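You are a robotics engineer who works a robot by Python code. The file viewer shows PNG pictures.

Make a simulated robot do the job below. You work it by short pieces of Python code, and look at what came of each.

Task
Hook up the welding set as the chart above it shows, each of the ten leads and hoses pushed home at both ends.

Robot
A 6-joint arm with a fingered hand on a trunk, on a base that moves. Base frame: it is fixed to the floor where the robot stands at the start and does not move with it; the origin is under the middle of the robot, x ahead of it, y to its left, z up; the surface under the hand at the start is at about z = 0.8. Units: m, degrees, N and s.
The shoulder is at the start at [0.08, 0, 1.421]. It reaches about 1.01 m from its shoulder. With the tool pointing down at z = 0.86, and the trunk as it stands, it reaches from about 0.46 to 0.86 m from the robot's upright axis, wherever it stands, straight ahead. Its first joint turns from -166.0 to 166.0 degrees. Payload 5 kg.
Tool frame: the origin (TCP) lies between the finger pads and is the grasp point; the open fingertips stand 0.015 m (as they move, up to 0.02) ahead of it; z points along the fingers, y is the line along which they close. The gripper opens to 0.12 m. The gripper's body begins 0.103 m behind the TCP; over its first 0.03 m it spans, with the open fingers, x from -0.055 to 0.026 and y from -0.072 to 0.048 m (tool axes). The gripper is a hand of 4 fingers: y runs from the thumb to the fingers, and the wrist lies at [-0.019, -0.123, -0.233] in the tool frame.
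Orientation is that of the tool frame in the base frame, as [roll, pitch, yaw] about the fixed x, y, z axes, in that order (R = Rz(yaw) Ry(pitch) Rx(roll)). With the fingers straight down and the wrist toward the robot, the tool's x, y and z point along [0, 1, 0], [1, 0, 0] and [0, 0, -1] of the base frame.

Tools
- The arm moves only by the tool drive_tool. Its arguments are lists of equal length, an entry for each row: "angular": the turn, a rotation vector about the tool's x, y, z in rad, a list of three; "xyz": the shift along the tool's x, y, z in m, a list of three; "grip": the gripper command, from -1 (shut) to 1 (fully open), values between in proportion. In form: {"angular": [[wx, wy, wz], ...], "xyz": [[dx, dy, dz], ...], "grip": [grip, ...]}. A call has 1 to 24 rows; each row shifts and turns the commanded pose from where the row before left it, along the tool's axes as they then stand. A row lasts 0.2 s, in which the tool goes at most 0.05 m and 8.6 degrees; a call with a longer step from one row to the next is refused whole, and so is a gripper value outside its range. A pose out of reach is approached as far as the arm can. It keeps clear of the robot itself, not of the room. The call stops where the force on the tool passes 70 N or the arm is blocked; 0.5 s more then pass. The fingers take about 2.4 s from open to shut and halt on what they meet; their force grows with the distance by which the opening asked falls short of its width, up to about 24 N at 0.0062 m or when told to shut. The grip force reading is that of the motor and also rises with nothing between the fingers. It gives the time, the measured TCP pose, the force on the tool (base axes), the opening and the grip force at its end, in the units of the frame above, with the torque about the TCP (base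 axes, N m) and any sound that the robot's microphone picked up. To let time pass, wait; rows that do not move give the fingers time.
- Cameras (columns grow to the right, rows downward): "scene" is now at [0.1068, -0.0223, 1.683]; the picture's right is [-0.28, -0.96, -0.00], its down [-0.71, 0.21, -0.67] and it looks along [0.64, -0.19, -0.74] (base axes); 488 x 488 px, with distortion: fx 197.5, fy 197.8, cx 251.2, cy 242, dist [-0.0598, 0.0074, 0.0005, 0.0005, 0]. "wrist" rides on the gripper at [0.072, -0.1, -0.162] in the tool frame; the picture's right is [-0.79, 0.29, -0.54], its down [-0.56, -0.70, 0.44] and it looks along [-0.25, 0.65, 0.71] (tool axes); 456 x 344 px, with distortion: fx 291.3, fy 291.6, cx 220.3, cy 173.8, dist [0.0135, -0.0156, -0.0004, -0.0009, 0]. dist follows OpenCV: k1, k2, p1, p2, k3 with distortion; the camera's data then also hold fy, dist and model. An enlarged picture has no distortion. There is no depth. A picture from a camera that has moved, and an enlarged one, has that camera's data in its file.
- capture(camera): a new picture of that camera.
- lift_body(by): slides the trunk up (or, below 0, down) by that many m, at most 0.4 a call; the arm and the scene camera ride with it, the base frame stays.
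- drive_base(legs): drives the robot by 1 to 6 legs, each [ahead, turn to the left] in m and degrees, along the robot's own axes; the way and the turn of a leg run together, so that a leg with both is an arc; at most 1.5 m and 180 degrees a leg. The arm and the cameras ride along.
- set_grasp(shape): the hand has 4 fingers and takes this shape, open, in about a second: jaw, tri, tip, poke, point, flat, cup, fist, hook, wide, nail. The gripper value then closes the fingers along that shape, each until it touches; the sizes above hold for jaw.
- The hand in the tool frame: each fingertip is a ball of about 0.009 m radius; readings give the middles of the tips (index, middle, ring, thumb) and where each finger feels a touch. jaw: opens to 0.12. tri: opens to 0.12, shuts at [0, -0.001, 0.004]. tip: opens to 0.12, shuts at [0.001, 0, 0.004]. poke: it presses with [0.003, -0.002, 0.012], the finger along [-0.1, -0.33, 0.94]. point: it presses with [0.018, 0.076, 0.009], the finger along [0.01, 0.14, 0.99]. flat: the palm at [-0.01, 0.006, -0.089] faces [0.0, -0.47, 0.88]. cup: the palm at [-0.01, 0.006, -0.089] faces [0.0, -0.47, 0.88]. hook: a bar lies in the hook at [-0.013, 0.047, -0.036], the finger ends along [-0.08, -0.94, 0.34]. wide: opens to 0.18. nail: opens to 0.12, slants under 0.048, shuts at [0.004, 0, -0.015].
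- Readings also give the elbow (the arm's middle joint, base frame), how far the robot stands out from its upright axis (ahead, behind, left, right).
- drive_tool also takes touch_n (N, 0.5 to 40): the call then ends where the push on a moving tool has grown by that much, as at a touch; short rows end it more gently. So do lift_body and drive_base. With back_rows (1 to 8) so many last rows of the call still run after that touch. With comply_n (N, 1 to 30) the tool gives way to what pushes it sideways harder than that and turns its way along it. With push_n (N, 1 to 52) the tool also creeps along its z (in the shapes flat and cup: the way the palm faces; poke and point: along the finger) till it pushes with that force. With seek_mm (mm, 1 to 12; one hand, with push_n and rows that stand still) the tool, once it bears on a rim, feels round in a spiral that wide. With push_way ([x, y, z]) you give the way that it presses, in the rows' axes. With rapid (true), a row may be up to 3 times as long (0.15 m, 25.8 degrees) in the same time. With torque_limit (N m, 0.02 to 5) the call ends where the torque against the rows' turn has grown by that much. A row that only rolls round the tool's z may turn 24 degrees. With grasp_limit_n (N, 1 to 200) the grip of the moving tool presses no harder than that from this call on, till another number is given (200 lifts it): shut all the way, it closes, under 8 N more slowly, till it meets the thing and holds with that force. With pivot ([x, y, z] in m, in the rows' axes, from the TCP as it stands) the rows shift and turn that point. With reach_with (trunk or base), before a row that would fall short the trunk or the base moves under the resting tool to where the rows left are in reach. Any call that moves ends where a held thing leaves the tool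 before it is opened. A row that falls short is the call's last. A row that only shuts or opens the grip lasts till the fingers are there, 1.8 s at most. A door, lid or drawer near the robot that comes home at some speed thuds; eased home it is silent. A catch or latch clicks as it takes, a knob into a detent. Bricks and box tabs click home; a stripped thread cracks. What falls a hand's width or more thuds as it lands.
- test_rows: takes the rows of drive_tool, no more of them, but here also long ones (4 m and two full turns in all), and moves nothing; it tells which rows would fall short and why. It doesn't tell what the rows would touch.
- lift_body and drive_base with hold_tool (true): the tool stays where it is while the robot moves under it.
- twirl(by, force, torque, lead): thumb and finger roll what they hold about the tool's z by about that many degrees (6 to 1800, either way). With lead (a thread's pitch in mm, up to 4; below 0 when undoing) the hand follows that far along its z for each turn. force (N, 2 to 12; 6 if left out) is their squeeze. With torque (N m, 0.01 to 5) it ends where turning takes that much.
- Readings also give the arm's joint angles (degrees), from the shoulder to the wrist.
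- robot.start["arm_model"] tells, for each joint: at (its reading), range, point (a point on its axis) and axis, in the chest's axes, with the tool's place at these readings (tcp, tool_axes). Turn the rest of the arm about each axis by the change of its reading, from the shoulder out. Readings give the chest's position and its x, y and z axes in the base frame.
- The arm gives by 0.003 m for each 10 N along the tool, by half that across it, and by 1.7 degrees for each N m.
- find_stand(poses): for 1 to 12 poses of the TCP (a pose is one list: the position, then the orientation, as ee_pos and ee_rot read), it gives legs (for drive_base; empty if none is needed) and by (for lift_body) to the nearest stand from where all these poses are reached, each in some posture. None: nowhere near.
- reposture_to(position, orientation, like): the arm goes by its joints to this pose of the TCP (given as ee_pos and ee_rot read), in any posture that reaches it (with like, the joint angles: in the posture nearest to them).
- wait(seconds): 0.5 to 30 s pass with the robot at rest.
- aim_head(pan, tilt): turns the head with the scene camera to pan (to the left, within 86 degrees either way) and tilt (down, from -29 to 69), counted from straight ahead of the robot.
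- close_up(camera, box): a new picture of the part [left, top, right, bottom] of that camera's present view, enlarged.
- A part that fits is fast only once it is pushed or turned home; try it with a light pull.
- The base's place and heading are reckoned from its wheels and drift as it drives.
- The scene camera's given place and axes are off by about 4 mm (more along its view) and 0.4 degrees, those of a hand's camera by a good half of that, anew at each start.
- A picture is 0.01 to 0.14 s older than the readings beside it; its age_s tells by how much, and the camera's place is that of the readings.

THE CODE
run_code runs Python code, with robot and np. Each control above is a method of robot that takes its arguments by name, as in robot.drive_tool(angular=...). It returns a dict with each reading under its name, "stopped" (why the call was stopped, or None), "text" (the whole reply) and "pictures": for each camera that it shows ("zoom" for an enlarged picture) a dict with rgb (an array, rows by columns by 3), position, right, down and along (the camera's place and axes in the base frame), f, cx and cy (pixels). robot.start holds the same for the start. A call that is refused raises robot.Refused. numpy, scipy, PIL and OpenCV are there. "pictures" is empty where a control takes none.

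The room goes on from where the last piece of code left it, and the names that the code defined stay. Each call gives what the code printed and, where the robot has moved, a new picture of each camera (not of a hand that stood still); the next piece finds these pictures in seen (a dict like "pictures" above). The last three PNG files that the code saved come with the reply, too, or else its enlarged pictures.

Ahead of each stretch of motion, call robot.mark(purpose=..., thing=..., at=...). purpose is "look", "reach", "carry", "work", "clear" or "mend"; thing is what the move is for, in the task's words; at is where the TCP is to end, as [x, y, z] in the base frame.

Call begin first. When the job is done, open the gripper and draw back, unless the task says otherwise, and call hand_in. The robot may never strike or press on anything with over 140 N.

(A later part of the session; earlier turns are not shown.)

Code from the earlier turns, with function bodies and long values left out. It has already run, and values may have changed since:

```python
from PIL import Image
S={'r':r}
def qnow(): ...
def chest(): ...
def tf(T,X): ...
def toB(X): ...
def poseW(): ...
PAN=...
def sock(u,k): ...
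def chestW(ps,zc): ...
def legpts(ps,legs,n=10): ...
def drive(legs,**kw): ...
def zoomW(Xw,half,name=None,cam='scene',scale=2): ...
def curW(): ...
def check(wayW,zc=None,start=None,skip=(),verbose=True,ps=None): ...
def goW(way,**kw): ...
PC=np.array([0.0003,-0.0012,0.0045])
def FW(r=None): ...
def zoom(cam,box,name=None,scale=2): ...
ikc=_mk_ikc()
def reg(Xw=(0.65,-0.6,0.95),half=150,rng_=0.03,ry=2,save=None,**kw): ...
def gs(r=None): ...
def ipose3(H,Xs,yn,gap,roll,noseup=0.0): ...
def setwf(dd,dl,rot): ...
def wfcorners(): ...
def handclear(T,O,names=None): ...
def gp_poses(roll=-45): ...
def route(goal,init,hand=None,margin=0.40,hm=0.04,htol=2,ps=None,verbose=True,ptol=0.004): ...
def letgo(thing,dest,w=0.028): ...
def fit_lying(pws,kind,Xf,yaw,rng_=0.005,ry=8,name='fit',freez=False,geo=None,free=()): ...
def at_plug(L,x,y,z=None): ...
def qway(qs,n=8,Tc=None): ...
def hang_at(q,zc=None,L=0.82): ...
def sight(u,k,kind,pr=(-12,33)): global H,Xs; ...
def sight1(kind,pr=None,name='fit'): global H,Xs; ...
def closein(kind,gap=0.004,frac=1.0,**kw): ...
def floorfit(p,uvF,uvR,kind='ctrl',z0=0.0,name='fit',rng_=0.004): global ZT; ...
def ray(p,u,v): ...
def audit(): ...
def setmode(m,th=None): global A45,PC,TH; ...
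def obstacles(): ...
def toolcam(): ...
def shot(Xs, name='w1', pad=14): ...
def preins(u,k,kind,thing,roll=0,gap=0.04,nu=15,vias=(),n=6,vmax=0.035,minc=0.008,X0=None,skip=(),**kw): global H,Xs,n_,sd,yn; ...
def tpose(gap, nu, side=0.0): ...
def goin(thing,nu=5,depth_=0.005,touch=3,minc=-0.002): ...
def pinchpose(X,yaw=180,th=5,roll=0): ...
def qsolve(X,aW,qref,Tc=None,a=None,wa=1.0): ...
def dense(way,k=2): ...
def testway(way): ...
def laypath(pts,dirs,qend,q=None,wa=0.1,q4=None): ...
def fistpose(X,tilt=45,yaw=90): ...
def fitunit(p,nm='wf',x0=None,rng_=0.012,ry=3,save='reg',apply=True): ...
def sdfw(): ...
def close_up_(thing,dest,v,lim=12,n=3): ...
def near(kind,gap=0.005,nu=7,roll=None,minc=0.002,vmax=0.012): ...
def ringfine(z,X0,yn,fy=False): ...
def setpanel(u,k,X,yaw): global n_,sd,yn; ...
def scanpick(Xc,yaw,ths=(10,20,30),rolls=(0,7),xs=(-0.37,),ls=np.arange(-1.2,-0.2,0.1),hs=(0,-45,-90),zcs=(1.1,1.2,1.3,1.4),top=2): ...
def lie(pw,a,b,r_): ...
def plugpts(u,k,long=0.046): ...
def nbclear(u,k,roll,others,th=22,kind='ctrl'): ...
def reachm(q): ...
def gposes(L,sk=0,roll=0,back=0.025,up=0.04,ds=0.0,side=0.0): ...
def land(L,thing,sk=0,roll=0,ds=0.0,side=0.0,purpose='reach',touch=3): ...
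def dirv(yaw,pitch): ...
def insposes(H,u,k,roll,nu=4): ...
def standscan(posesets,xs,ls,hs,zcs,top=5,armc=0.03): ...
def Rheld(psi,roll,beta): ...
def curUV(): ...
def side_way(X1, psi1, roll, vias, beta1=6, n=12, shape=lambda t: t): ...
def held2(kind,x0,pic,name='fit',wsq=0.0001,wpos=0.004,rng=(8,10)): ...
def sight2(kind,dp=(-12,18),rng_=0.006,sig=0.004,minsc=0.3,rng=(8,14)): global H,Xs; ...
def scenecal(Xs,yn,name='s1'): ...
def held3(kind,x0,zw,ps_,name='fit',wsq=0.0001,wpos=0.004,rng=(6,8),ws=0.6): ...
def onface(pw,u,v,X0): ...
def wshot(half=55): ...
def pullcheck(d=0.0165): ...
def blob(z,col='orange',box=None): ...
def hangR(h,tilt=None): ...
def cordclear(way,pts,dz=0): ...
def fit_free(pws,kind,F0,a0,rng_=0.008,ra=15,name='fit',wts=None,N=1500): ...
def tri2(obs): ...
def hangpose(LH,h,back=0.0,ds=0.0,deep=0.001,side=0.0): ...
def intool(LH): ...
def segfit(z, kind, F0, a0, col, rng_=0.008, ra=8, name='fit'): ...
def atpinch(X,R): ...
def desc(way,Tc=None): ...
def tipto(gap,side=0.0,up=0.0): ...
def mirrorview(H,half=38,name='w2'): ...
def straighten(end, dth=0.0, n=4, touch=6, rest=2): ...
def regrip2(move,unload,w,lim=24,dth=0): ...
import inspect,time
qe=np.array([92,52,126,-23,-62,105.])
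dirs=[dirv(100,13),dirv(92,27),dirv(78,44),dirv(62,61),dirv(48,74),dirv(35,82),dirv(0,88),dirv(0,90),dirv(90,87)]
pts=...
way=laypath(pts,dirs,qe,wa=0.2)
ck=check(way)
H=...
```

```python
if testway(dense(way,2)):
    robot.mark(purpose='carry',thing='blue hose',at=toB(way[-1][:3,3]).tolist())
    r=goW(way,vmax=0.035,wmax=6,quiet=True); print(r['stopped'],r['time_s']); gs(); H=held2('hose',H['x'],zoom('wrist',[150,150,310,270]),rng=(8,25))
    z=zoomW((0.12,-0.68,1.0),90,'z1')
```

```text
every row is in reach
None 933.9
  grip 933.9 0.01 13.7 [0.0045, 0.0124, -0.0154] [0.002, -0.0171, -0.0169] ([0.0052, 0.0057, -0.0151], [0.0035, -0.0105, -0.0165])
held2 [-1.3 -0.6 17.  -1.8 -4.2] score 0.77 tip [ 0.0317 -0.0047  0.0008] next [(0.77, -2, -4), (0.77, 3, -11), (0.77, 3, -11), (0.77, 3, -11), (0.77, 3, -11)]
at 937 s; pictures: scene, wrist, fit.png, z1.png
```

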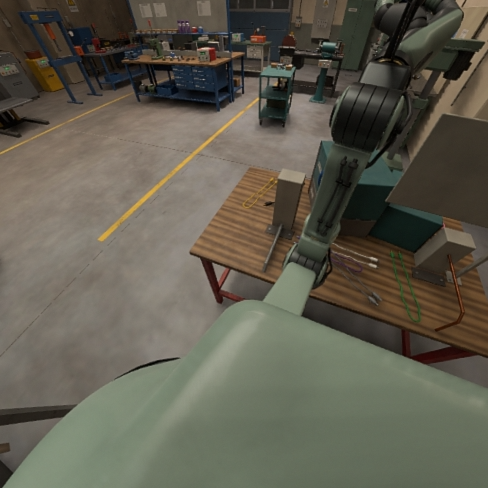

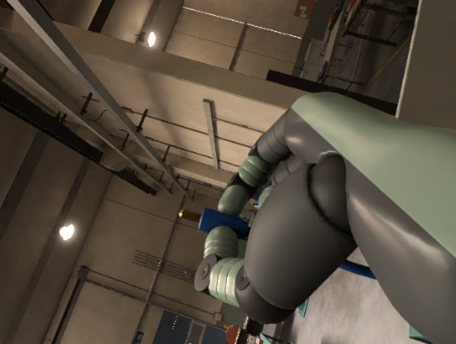

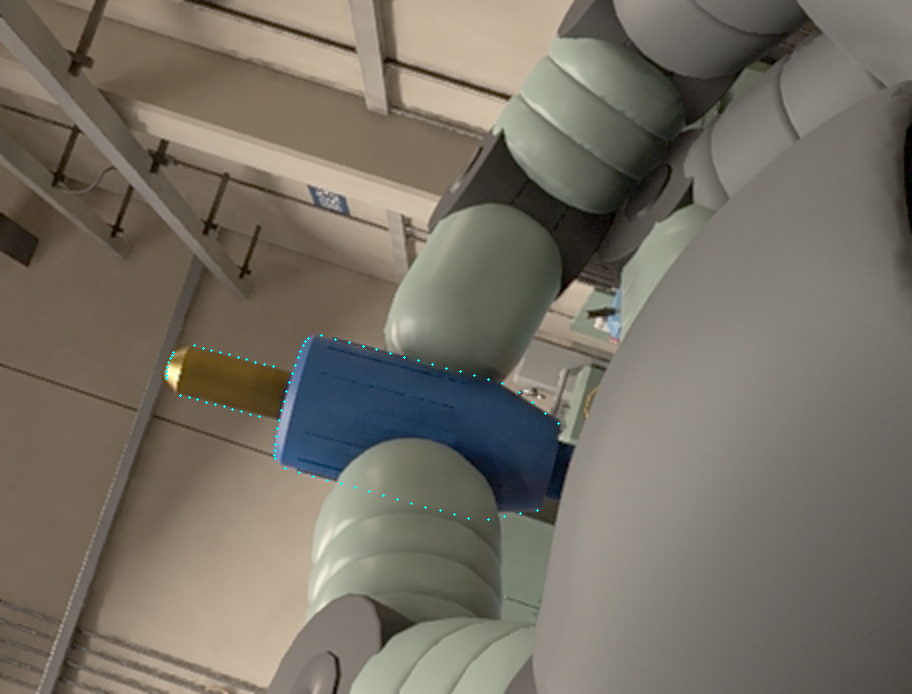

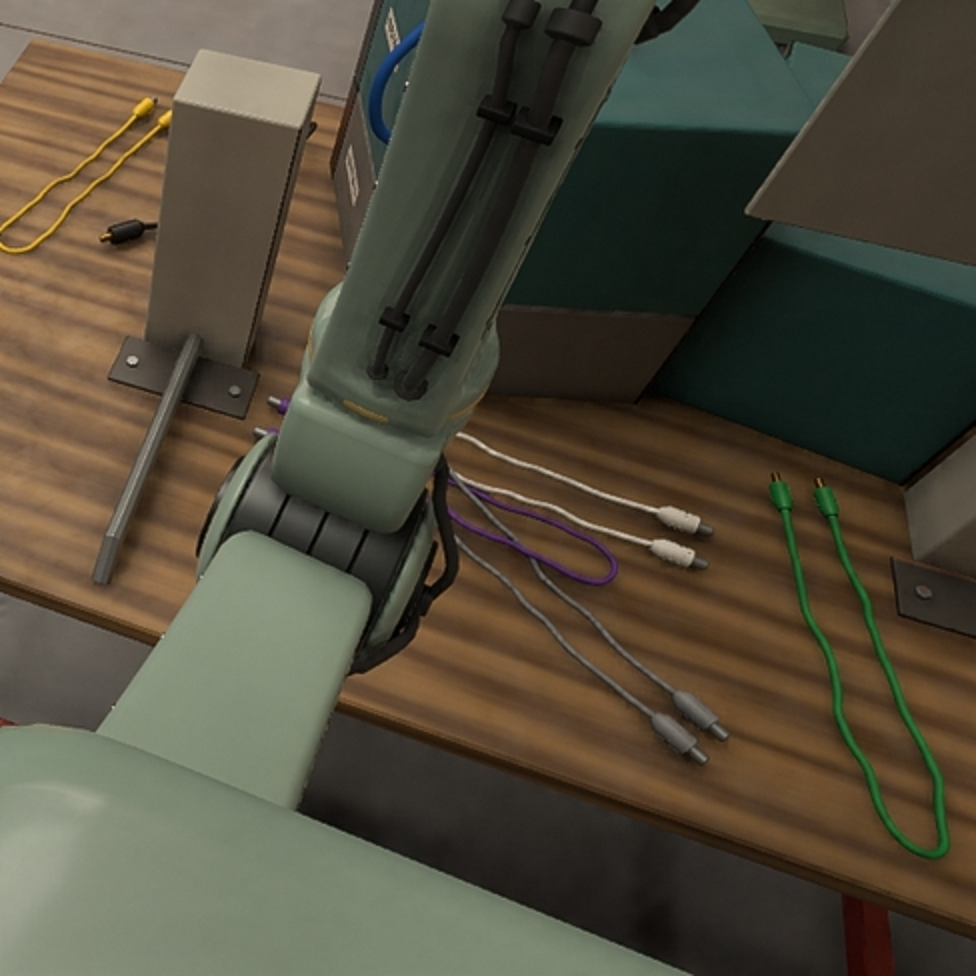

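```python
qc=np.array([22,54,126,-12,-68,106.])
way=qway([qc],n=10); check(way); print([tf(T,PC).round(2).tolist() for T in way[::3]], way[-1][:3,:3]@H['a'])
Lg1=route((0.75,0.50,0),[[0.93,0],[0.83,-90],[0.75,0]],hand=hang_at(qc),margin=0.45)
```

```text
joint margin 9 [ 25.  54. 126. -12. -68. 106.] clear 0.335 ('spipe', 'elbow') max step 2 end q [ 22.  54. 126. -12. -68. 106.]
[[0.1, -0.51, 1.7], [0.06, -0.28, 1.69], [-0.06, -0.09, 1.68], [-0.24, 0.05, 1.68]] [-0.0561  0.0531  0.997 ]
[[0.535, -2.9], [0.914, -85.6], [0.615, -1.4]] end [ 0.746  0.501 -1.716] floor/hand clear [0.45  0.225]
at 937 s; pictures: none, as the robot has not moved
```

```python
robot.mark(purpose='carry',thing='blue hose',at=toB(np.array([0.9,-1.08,0.87])).tolist())
r=goW(way,vmax=0.04,wmax=5,quiet=True); print(r['stopped'],r['time_s'])
drive(Lg1); gs()
reg((0.6,-0.55,0.95),half=110,rng_=0.08,ry=4,save='reg')
```

```text
None 941.4
stopped: None | time_s: 960.7 | ee_pos: [2.0596, 0.33, 1.6783] | force: [0.4, 1.3, -0.8] | robot x, y, heading: [1.6346, 0.8796, -31.4]
  W [ 0.7456  0.496  -2.1164]
  grip 960.7 0.0089 12.9 [0.0057, 0.0111, -0.0151] [0.0053, -0.0177, -0.0173] ([0.0057, 0.0051, -0.0126], [0.0042, -0.0093, -0.0151])
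register [-0.0062  0.022   1.8707] score 0.612
  at [ 0.7372  0.5163 -0.2457]
at 961 s; pictures: scene, wrist, reg.png
```

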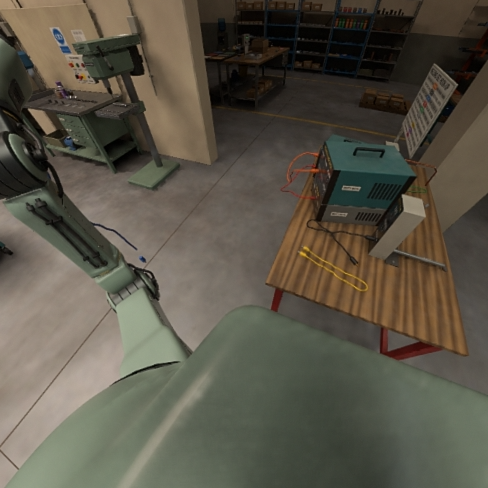

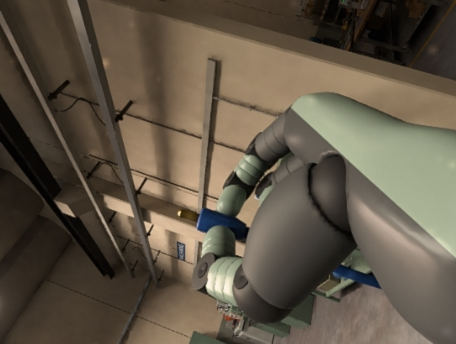

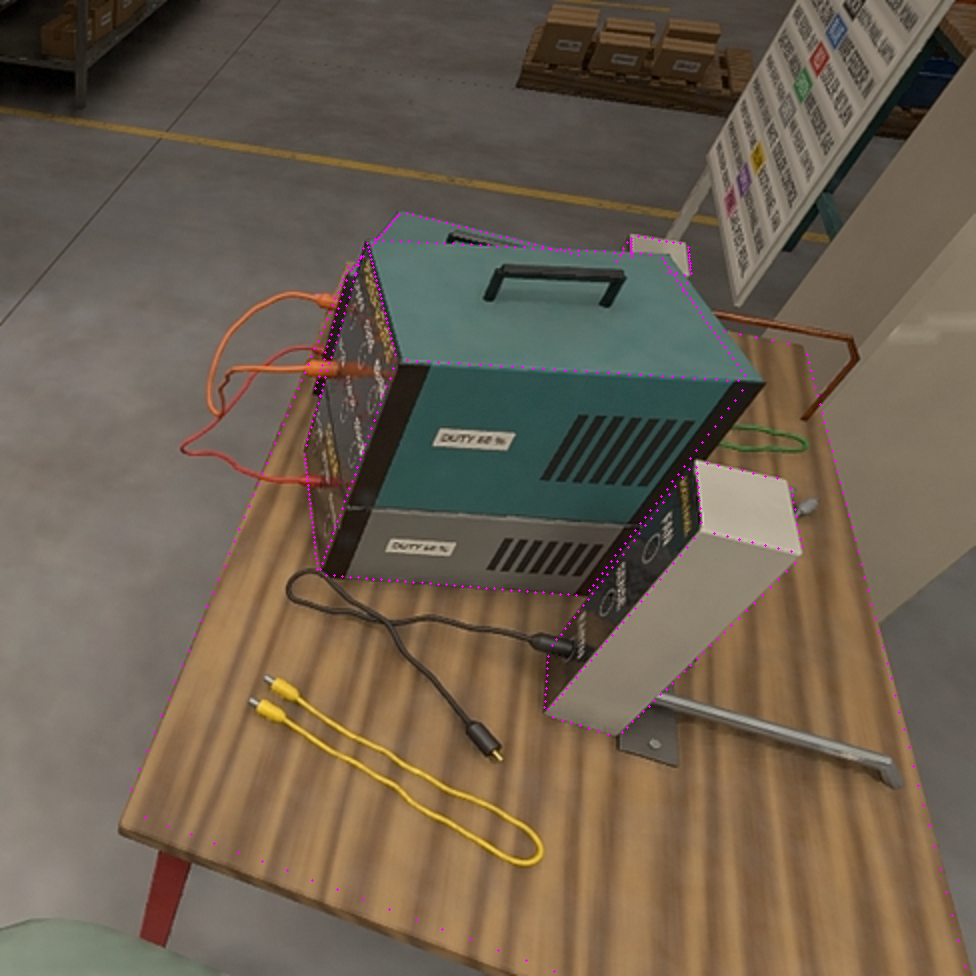

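```python
H2=held2('hose',H['x'],zoom('wrist',[150,150,310,270]),rng=(12,25),wpos=0.001); print(S['r']['fingertips'],S['r']['touch'])
z=zoomW(tf(curW(),PC)-[0,0,0.62],60,'z1')
```

```text
held2 [-0.2 -2.7 17.3 -0.5 -2.5] score 0.80 tip [ 0.032  -0.0026  0.0039] next [(0.79, 5, -10), (0.79, 5, -10), (0.79, 5, -10), (0.79, 4, -8), (0.79, 4, -9)]
[[0.0057, 0.0111, -0.0151], [-0.0106, -0.0028, -0.0687], [-0.0323, -0.0053, -0.0781], [0.0053, -0.0177, -0.0173]] [[0.0057, 0.0051, -0.0126], None, None, [0.0042, -0.0093, -0.0151]]
at 966 s; pictures: fit.png, z1.png
```

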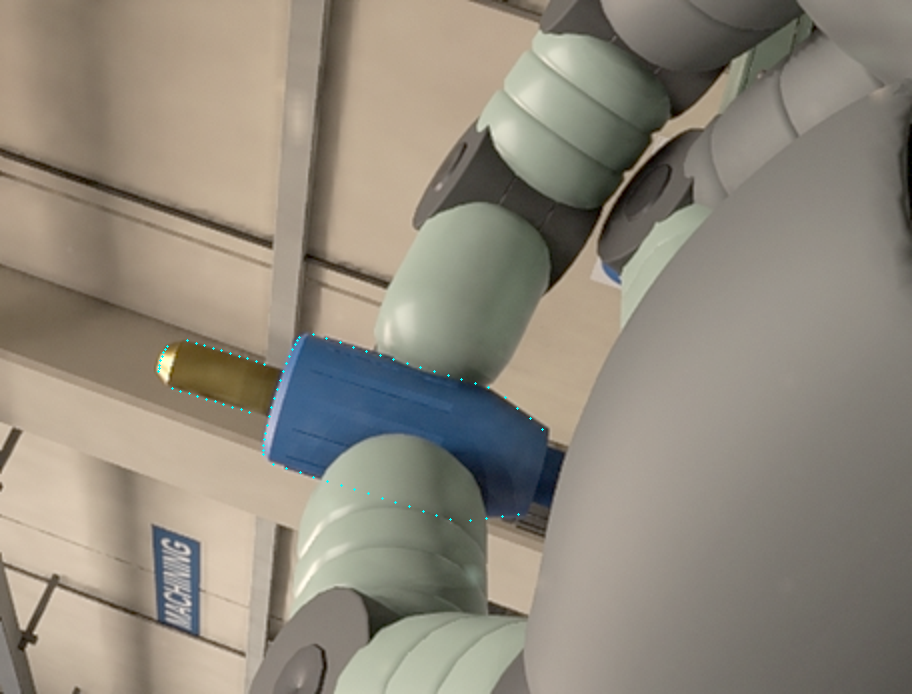

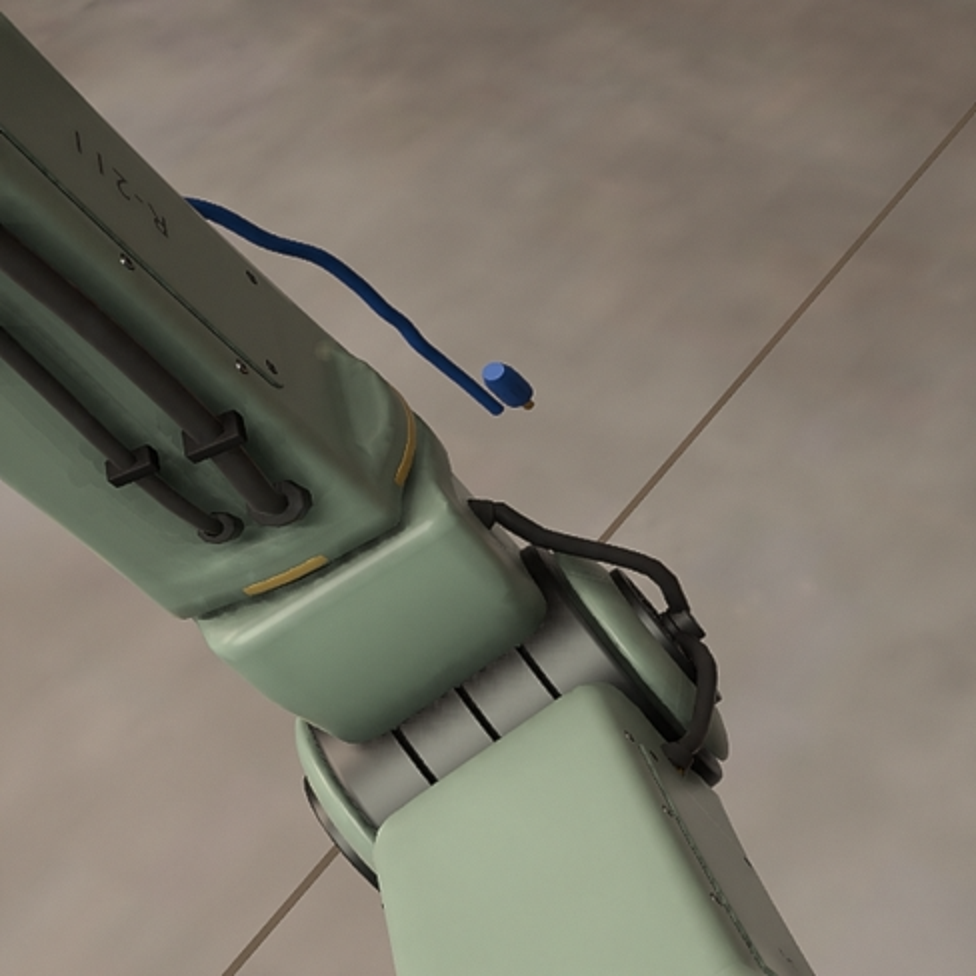

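```python
r=robot.wait(seconds=2); S['r']=r; gs(); FW()
H2=held2('hose',H2['x'],zoom('wrist',[150,150,310,270]),rng=(6,10),wpos=0.001)
```

```text
grip 970.3 0.009 13.2 [0.0057, 0.0111, -0.0151] [0.0039, -0.017, -0.0174] ([0.0058, 0.0058, -0.012], [0.0038, -0.0103, -0.0145])
  F W [ 0.  -0.  -0.9] T W [-0.007 -0.027 -0.04 ] tips [0.0057, 0.0111, -0.0151] [0.0039, -0.017, -0.0174]
held2 [-0.8 -1.3 15.9  1.8 -4.8] score 0.82 tip [ 0.0307 -0.0021  0.0036] next [(0.82, -3, 3), (0.8, 4, -8), (0.8, 4, -8), (0.8, 4, -8), (0.8, 4, -8)]
at 970 s; pictures: scene, wrist, fit.png
```

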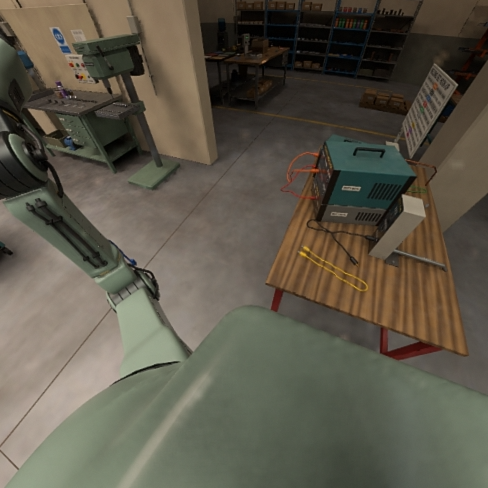

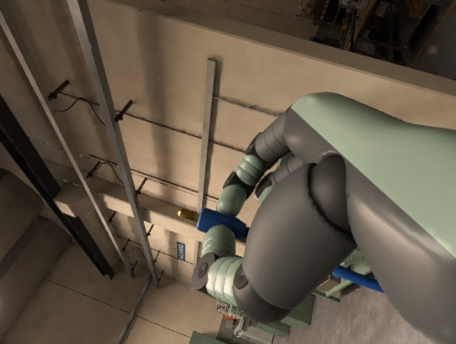

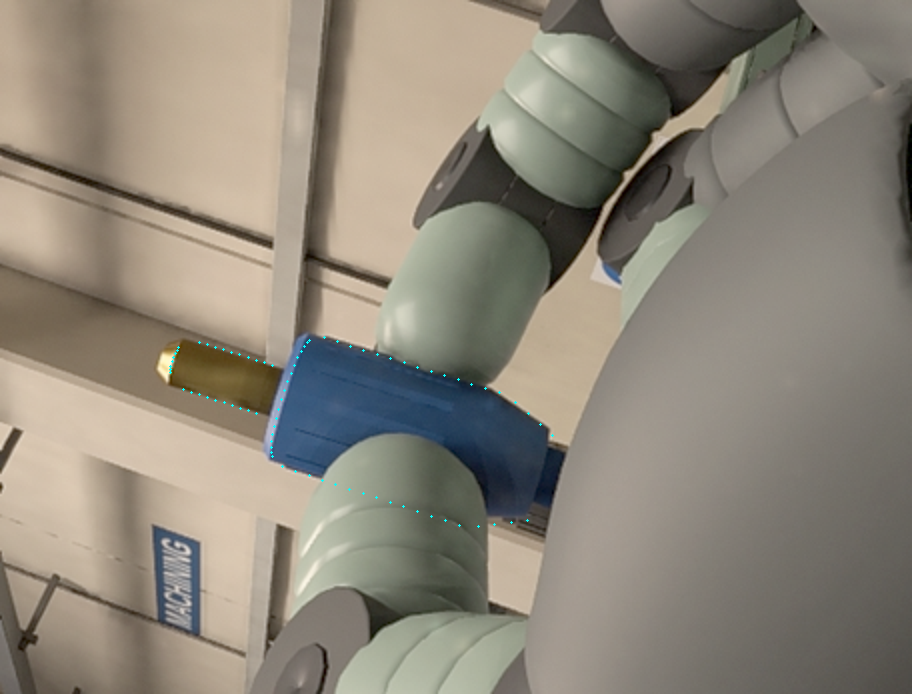

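```python
H=dict(H); H['x']=np.array([-0.2,-2.7,17.3,-0.5,-2.5]); H=held2('hose',H['x'],zoom('wrist',[150,150,310,270]),rng=(2,3),wpos=0.001)
oth=[('wf','OUT'),('wf','REMOTE'),('wf','POWER')]
for roll in (-30,-20,-10,0,10,20): print(roll,nbclear('wf','IN',roll,oth,th=24,kind='hose'))
standscan(insposes(H,'wf','IN',-10),xs=(1.36,1.42,1.48),ls=np.arange(-1.5,-0.9,0.1),hs=(-90,),zcs=(1.3,1.36,1.423),top=10)
Tc=chestW(np.array([1.42,-1.2,-90]),1.423); Ci=np.linalg.inv(Tc); print([ikc(Ci@T).round(0) for T in insposes(H,'wf','IN',-10)])
```

```text
held2 [-1.5 -0.1 16.3 -2.9  2.4] score 0.83 tip [ 0.0334 -0.0053 -0.0006] next [(0.82, 2, -5), (0.82, 2, -5), (0.82, 2, -5), (0.81, 1, -4), (0.81, 3, -9)]
-30 {'REMOTE': [0, 9]}
-20 {'OUT': [27, 36], 'REMOTE': [11, 20]}
-10 {'OUT': [22, 31], 'REMOTE': [23, 31]}
0 {'OUT': [17, 26], 'REMOTE': [26, 34], 'POWER': [27, 30]}
10 {'OUT': [8, 16], 'POWER': [20, 19]}
20 {'OUT': [1, 9], 'POWER': [12, 8]}
m 48 [  1.48  -1.4  -90.     1.36] armclear 0.05 [[113, 26, 71, -44, -65, 94]]
m 46 [  1.42  -1.4  -90.     1.42] armclear 0.05 [[116, 17, 74, -45, -59, 97]]
m 46 [  1.48  -1.3  -90.     1.42] armclear 0.05 [[103, 21, 68, -51, -67, 108]]
m 43 [  1.42  -1.3  -90.     1.42] armclear 0.05 [[105, 12, 81, -49, -68, 103]]
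m 43 [  1.42  -1.4  -90.     1.36] armclear 0.05 [[116, 17, 84, -42, -66, 89]]
m 42 [  1.36  -1.4  -90.     1.42] armclear 0.05 [[119, 9, 85, -42, -59, 91]]
m 41 [  1.48  -1.4  -90.     1.3 ] armclear 0.05 [[113, 27, 80, -42, -72, 87]]
m 40 [  1.48  -1.5  -90.     1.3 ] armclear 0.05 [[122, 34, 68, -38, -62, 84]]
m 38 [  1.48  -1.3  -90.     1.36] armclear 0.05 [[103, 21, 79, -48, -74, 99]]
m 38 [  1.36  -1.3  -90.     1.42] armclear 0.05 [[107, 4, 92, -47, -68, 100]]
[array([ 92.,   2.,  91., -54., -74., 116.]), array([ 92.,  10.,  84., -52., -78., 111.]), array([ 93.,  15.,  80., -51., -81., 108.])]
at 973 s; pictures: fit.png
```

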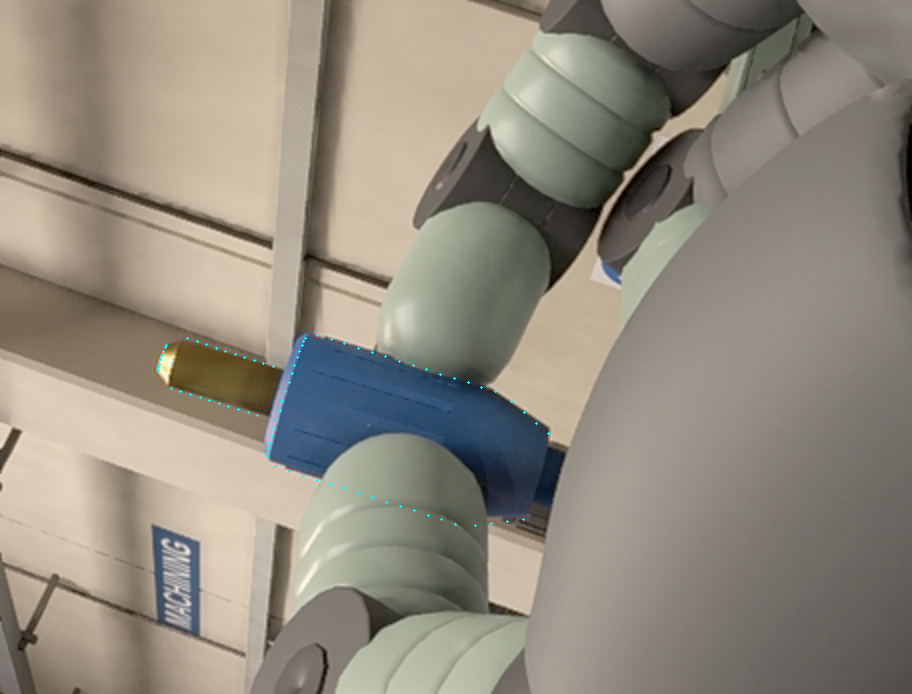

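```python
print({k:v for k,v in S['r'].items() if 'stand' in k or 'out' in k})
Lg=[[1.19,-90],[1.0,-8]]; print(legpts(poseW(),Lg,4).round(2))
Lg=route((1.43,-1.25,-92),[[1.19,-90],[1.0,-8]],hand=hang_at(qnow()),margin=0.5,htol=5); print(legpts(poseW(),Lg,4).round(2))
```

```text
{'stands out': [0.653, 0.296, 0.338, 0.338]}
[[  1.03   0.46 -22.75]
 [  1.27   0.29 -45.25]
 [  1.44   0.05 -67.75]
 [  1.49  -0.24 -90.25]
 [  1.49  -0.49 -92.25]
 [  1.47  -0.74 -94.25]
 [  1.45  -0.99 -96.25]
 [  1.42  -1.24 -98.25]]
[[1.48, -101.0], [0.772, 4.3]] end [  1.435  -1.249 -96.946] floor/hand clear [0.476 0.21 ]
[[   1.09    0.43  -25.5 ]
 [   1.38    0.21  -50.75]
 [   1.55   -0.12  -76.  ]
 [   1.56   -0.49 -101.25]
 [   1.52   -0.68 -100.17]
 [   1.49   -0.87  -99.1 ]
 [   1.46   -1.06  -98.02]
 [   1.43   -1.25  -96.95]]
at 973 s; pictures: none, as the robot has not moved
```

```python
Lg=[[1.2,-93],[0.99,-1]]; print(legpts(poseW(),Lg,2).round(2))
drive(Lg); gs()
reg((0.75,-0.95,0.95),half=110,rng_=0.08,ry=4,save='reg')
z=zoomW((0.65,-1.3,0.8),60,'z1')
```

```text
[[  1.27   0.28 -46.75]
 [  1.47  -0.26 -93.25]
 [  1.44  -0.76 -93.75]
 [  1.41  -1.25 -94.25]]
stopped: None | time_s: 994.4 | ee_pos: [0.6681, -1.3196, 1.6795] | force: [-0.2, 1.0, -0.5] | robot x, y, heading: [1.2534, -0.9387, -127.0]
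  W [  1.3517  -1.237  -95.8457]
  grip 994.4 0.0085 13.3 [0.0057, 0.0111, -0.0151] [0.004, -0.017, -0.0165] ([0.0052, 0.0056, -0.0118], [0.0033, -0.0105, -0.0136])
register [ 0.0142 -0.0283  0.5144] score 0.532
  at [  1.3654  -1.2647 -95.3313]
at 997 s; pictures: scene, wrist, reg.png, z1.png
```

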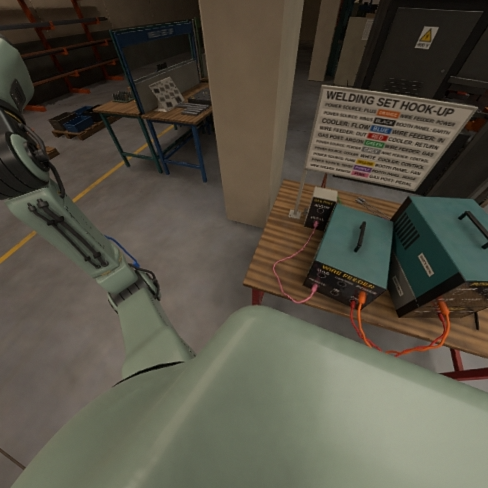

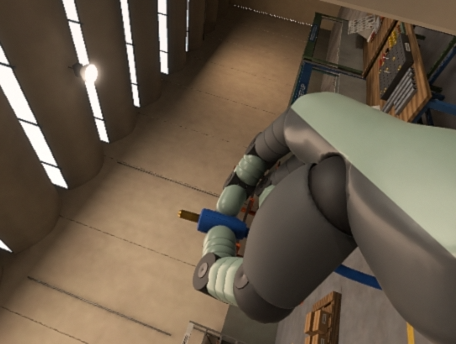

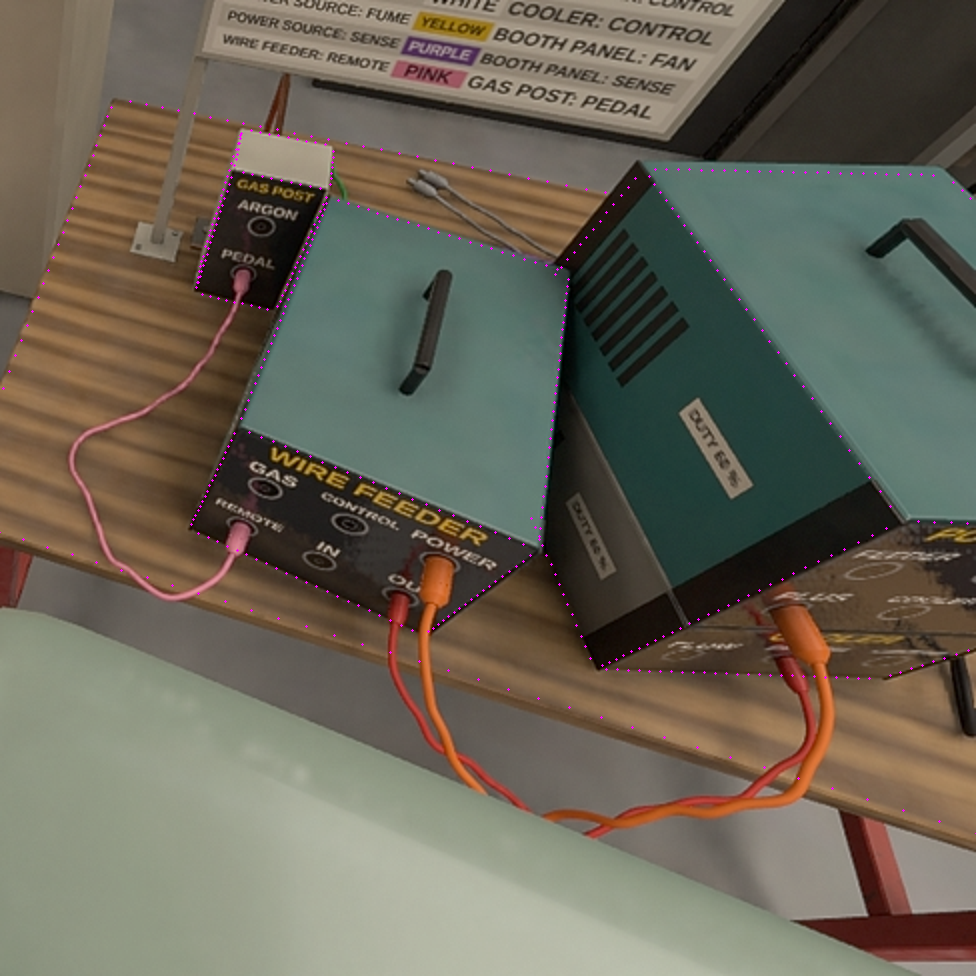

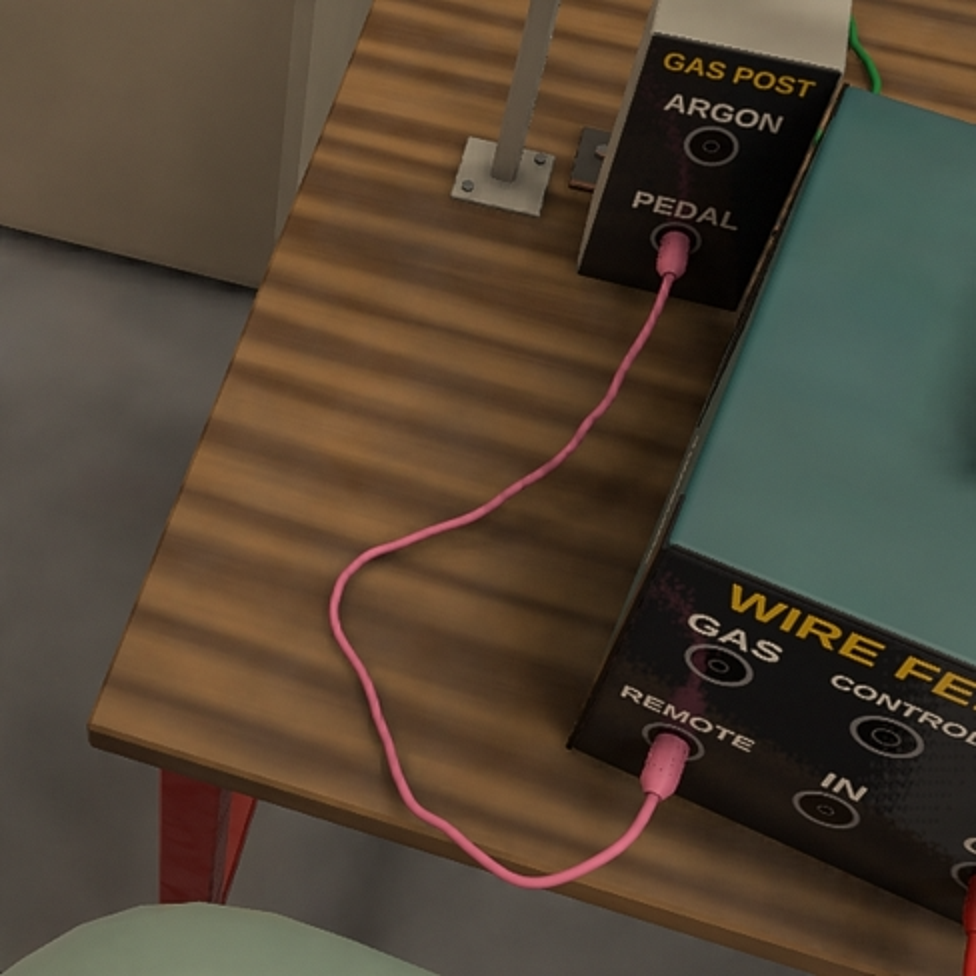

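```python
print(tf(curW(),PC))
qa=qsolve(np.array([0.50,-1.385,1.655]),[-0.1,0,1],[80,85,70,-15,-60,105],a=H['a'],wa=0.3); print(qa.round(0))
way=qway([[45,58,120,-13,-66,106],qa],n=12); check(way); print([tf(T,PC).round(2).tolist() for T in way]); print(testway(dense(way,2)))
```

```text
[ 1.0679 -1.8803  1.6758]
[ 82.  70.  74. -12. -44. 113.]
joint margin 9 [ 23.  54. 126. -12. -68. 106.] clear 0.152 ('chart', 'ring') max step 2 end q [ 82.  70.  74. -12. -44. 113.]
[[1.03, -1.86, 1.68], [0.99, -1.85, 1.68], [0.94, -1.83, 1.69], [0.9, -1.8, 1.69], [0.85, -1.78, 1.69], [0.79, -1.74, 1.69], [0.74, -1.7, 1.69], [0.69, -1.66, 1.69], [0.64, -1.61, 1.69], [0.59, -1.54, 1.68], [0.54, -1.47, 1.67], [0.5, -1.38, 1.66]]
every row is in reach
True
at 999 s; pictures: scene, wrist
```

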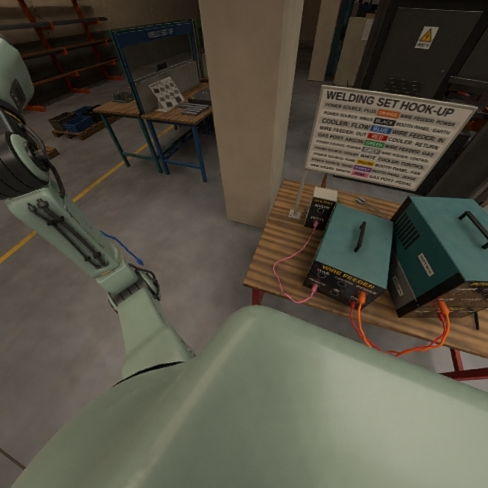

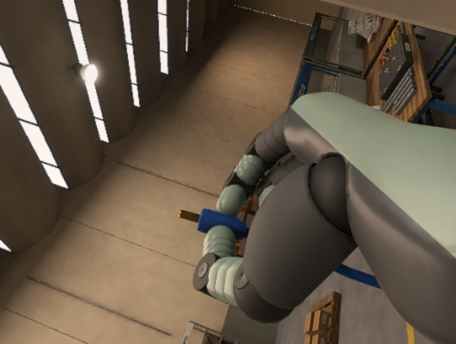

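```python
robot.mark(purpose='carry',thing='blue hose',at=toB(np.array([0.9,-1.08,0.87])).tolist())
r=goW(way,vmax=0.03,wmax=4,quiet=True); print(r['stopped'],r['time_s']); gs()
ims=[]
for i in range(4):
    z=zoomW((0.52,-1.37,0.95),55); ims.append(z['rgb']); time.sleep(0.25)
Image.fromarray(np.vstack([np.hstack(ims[:2]),np.hstack(ims[2:])])).save('z1.png')
```

```text
None 1005.7
  grip 1005.7 0.0085 13.0 [0.0057, 0.0111, -0.0151] [0.004, -0.017, -0.0165] ([0.0059, 0.0059, -0.0119], [0.0041, -0.01, -0.0151])
at 1007 s; pictures: scene, wrist, z1.png
```

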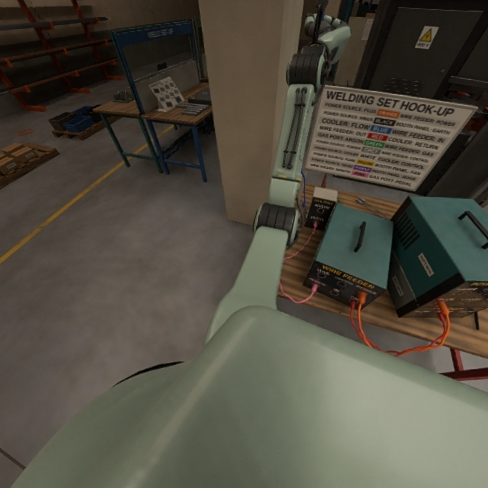

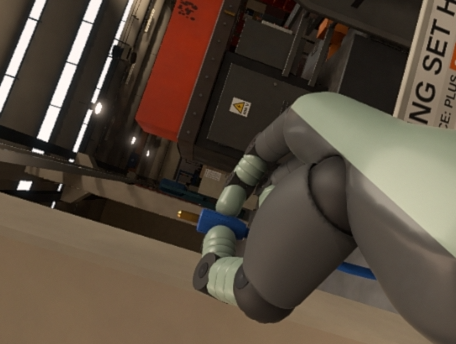

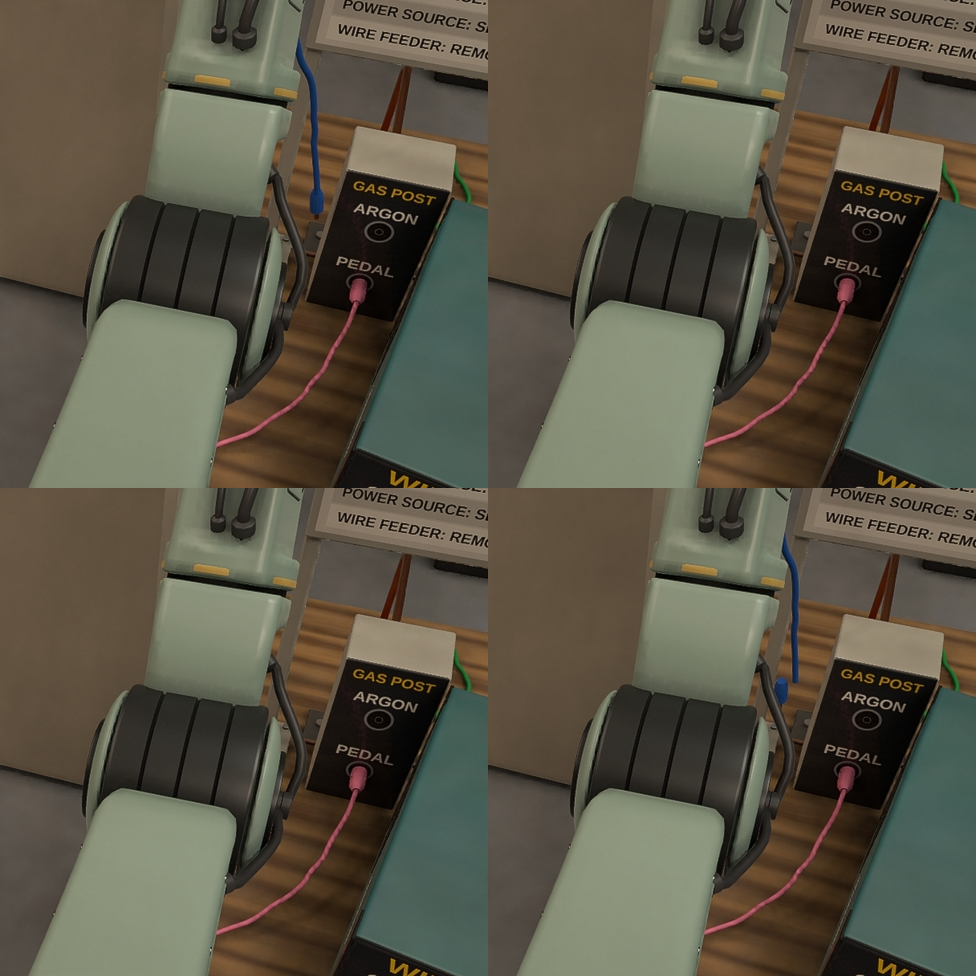

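```python
Tg=ipose3(H,sock('wf','IN'),PAN['wf']['yaw'],0.03,-10,14); qend=ikc(np.linalg.inv(S['WB']@chest())@Tg); print(qend.round(0))
pts=[(0.49,-1.375,1.59),(0.48,-1.37,1.53),(0.485,-1.37,1.48),(0.55,-1.37,1.41),(0.64,-1.37,1.32),(0.74,-1.365,1.225),(0.84,-1.35,1.13),(0.92,-1.31,1.04),(0.96,-1.24,0.97),(0.965,-1.16,0.91)]
dirs=[dirv(180,85),dirv(180,85),dirv(180,84),dirv(180,80),dirv(180,72),dirv(180,60),dirv(178,46),dirv(175,33),dirv(172,23),dirv(170,17)]
way=laypath(pts,dirs,qend,wa=0.3); check(way+[Tg]); desc(way); print(testway(dense(way+[Tg],2)))
```

```text
[ 99.  -5.  97. -53. -61. 113.]
[ 83.  64.  75. -14. -38. 116.] [ 83.  59.  74. -16. -32. 119.] [ 83.  54.  76. -19. -30. 121.] [ 81.  41.  92. -22. -39. 121.] [ 79.  26. 110. -25. -50. 120.] [ 76.  11. 125. -28. -62. 118.] [ 66.  -1. 130. -49. -78. 124.] [ 65. -11. 130. -54. -86. 125.] [ 75. -16. 126. -51. -84. 121.] [ 88. -14. 115. -52. -74. 117.] 
joint margin 4 [ 65.  -6. 131. -52. -82. 124.] clear 0.020 ('plug wf OUT', 'idx') max step 4 end q [ 99.  -5.  97. -53. -61. 113.]
  pinch [ 0.49 -1.37  1.59] nose yaw -180 up 85 U up -4 [83, 64, 75, -14, -38, 116]
  pinch [ 0.48 -1.37  1.53] nose yaw -180 up 85 U up -4 [83, 59, 74, -16, -32, 118]
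  pinch [ 0.49 -1.37  1.48] nose yaw -180 up 84 U up -5 [83, 54, 76, -19, -30, 121]
  pinch [ 0.55 -1.37  1.41] nose yaw -180 up 80 U up -9 [81, 41, 93, -22, -39, 121]
  pinch [ 0.64 -1.37  1.32] nose yaw -180 up 72 U up -16 [79, 26, 110, -25, -50, 120]
  pinch [ 0.74 -1.36  1.22] nose yaw -180 up 60 U up -27 [76, 11, 125, -28, -62, 118]
  pinch [ 0.84 -1.35  1.13] nose yaw 178 up 46 U up -43 [66, -1, 130, -49, -78, 124]
  pinch [ 0.92 -1.31  1.04] nose yaw 175 up 33 U up -57 [65, -11, 130, -54, -86, 125]
  pinch [ 0.96 -1.24  0.97] nose yaw 172 up 23 U up -67 [75, -16, 126, -51, -84, 121]
  pinch [ 0.97 -1.16  0.91] nose yaw 170 up 17 U up -72 [88, -15, 115, -52, -74, 117]
every row is in reach
True
at 1010 s; pictures: scene, wrist
```

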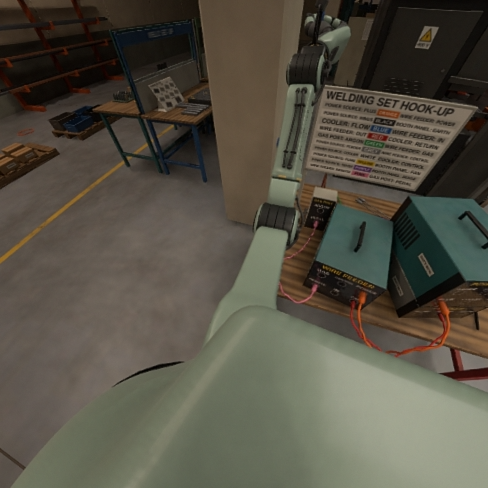

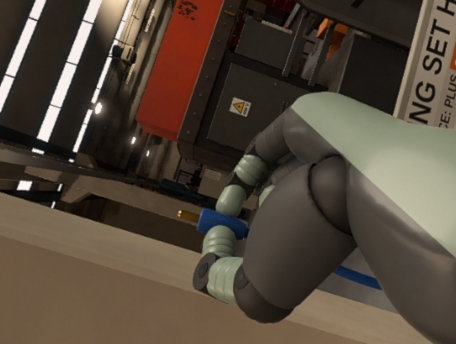

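```python
r=goW(way[:7],vmax=0.025,wmax=5,quiet=True); print(r['stopped'],r['time_s']); gs()
z=zoomW((0.62,-1.35,0.85),60,'z1')
```

```text
None 1019.1
  grip 1019.1 0.0086 13.0 [0.0057, 0.0111, -0.0151] [0.004, -0.017, -0.0165] ([0.0047, 0.0059, -0.0113], [0.0033, -0.0102, -0.013])
at 1019 s; pictures: scene, wrist, z1.png
```

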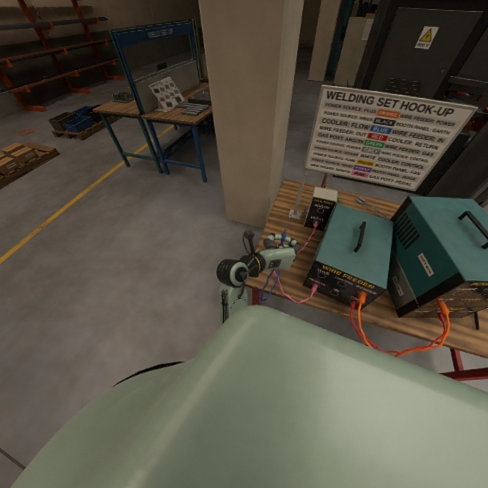

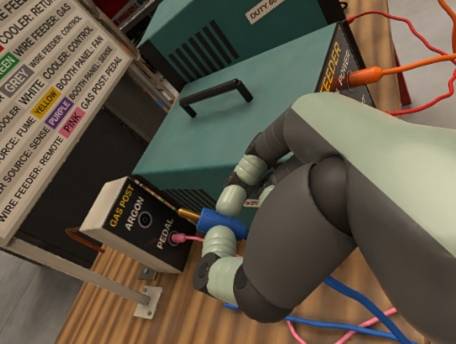

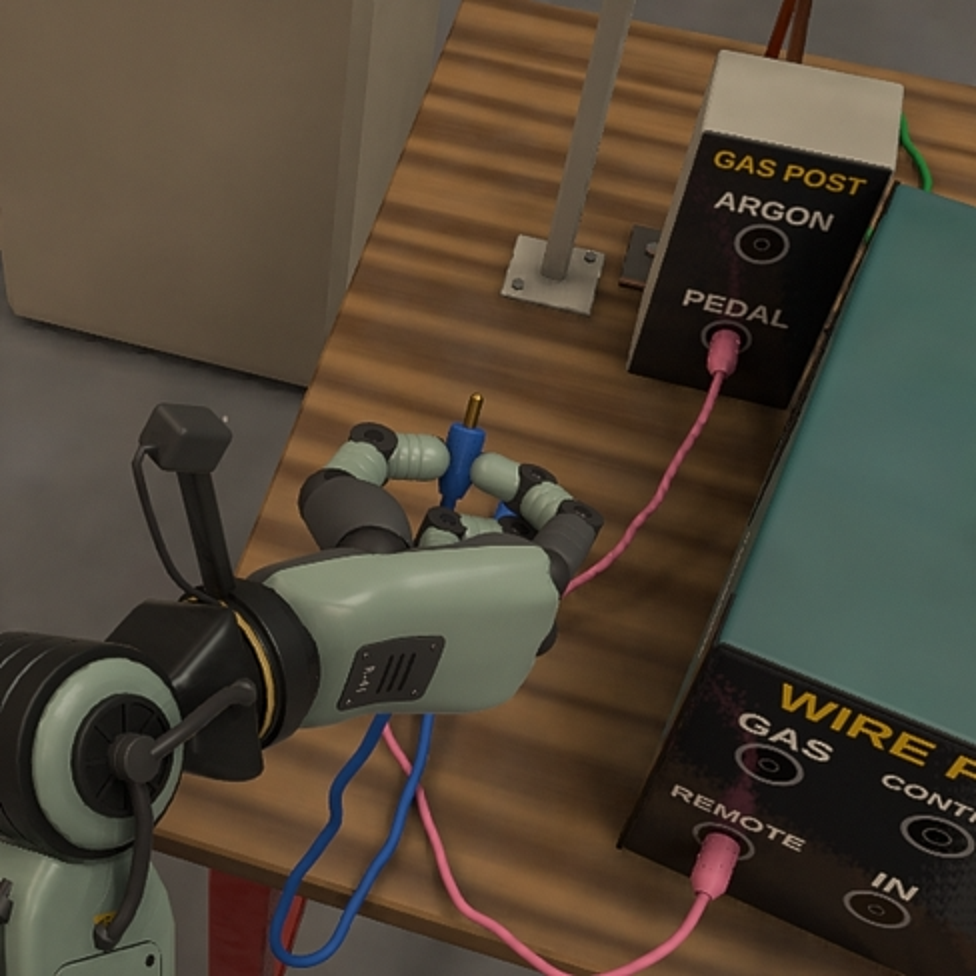

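```python
r=goW(way[7:],vmax=0.025,wmax=5,quiet=True); print(r['stopped'],r['time_s']); gs()
z=zoomW((0.75,-1.28,0.85),65,'z1')
H=held2('hose',H['x'],zoom('wrist',[150,150,310,270]),rng=(8,25)); print('th_eff',TH-H['x'][4])
```

```text
None 1022.8
  grip 1022.8 0.0086 13.3 [0.0057, 0.0111, -0.0151] [0.0058, -0.0165, -0.0168] ([0.0046, 0.0062, -0.0109], [0.004, -0.0102, -0.0127])
held2 [-1.3 -0.4 17.2  1.9  3.8] score 0.78 tip [ 0.0339 -0.0022  0.0007] next [(0.78, 2, 4), (0.78, 2, 4), (0.78, 2, 4), (0.78, 2, 4), (0.78, 2, 4)]
th_eff 22.183493170626402
at 1023 s; pictures: scene, wrist, z1.png, fit.png
```

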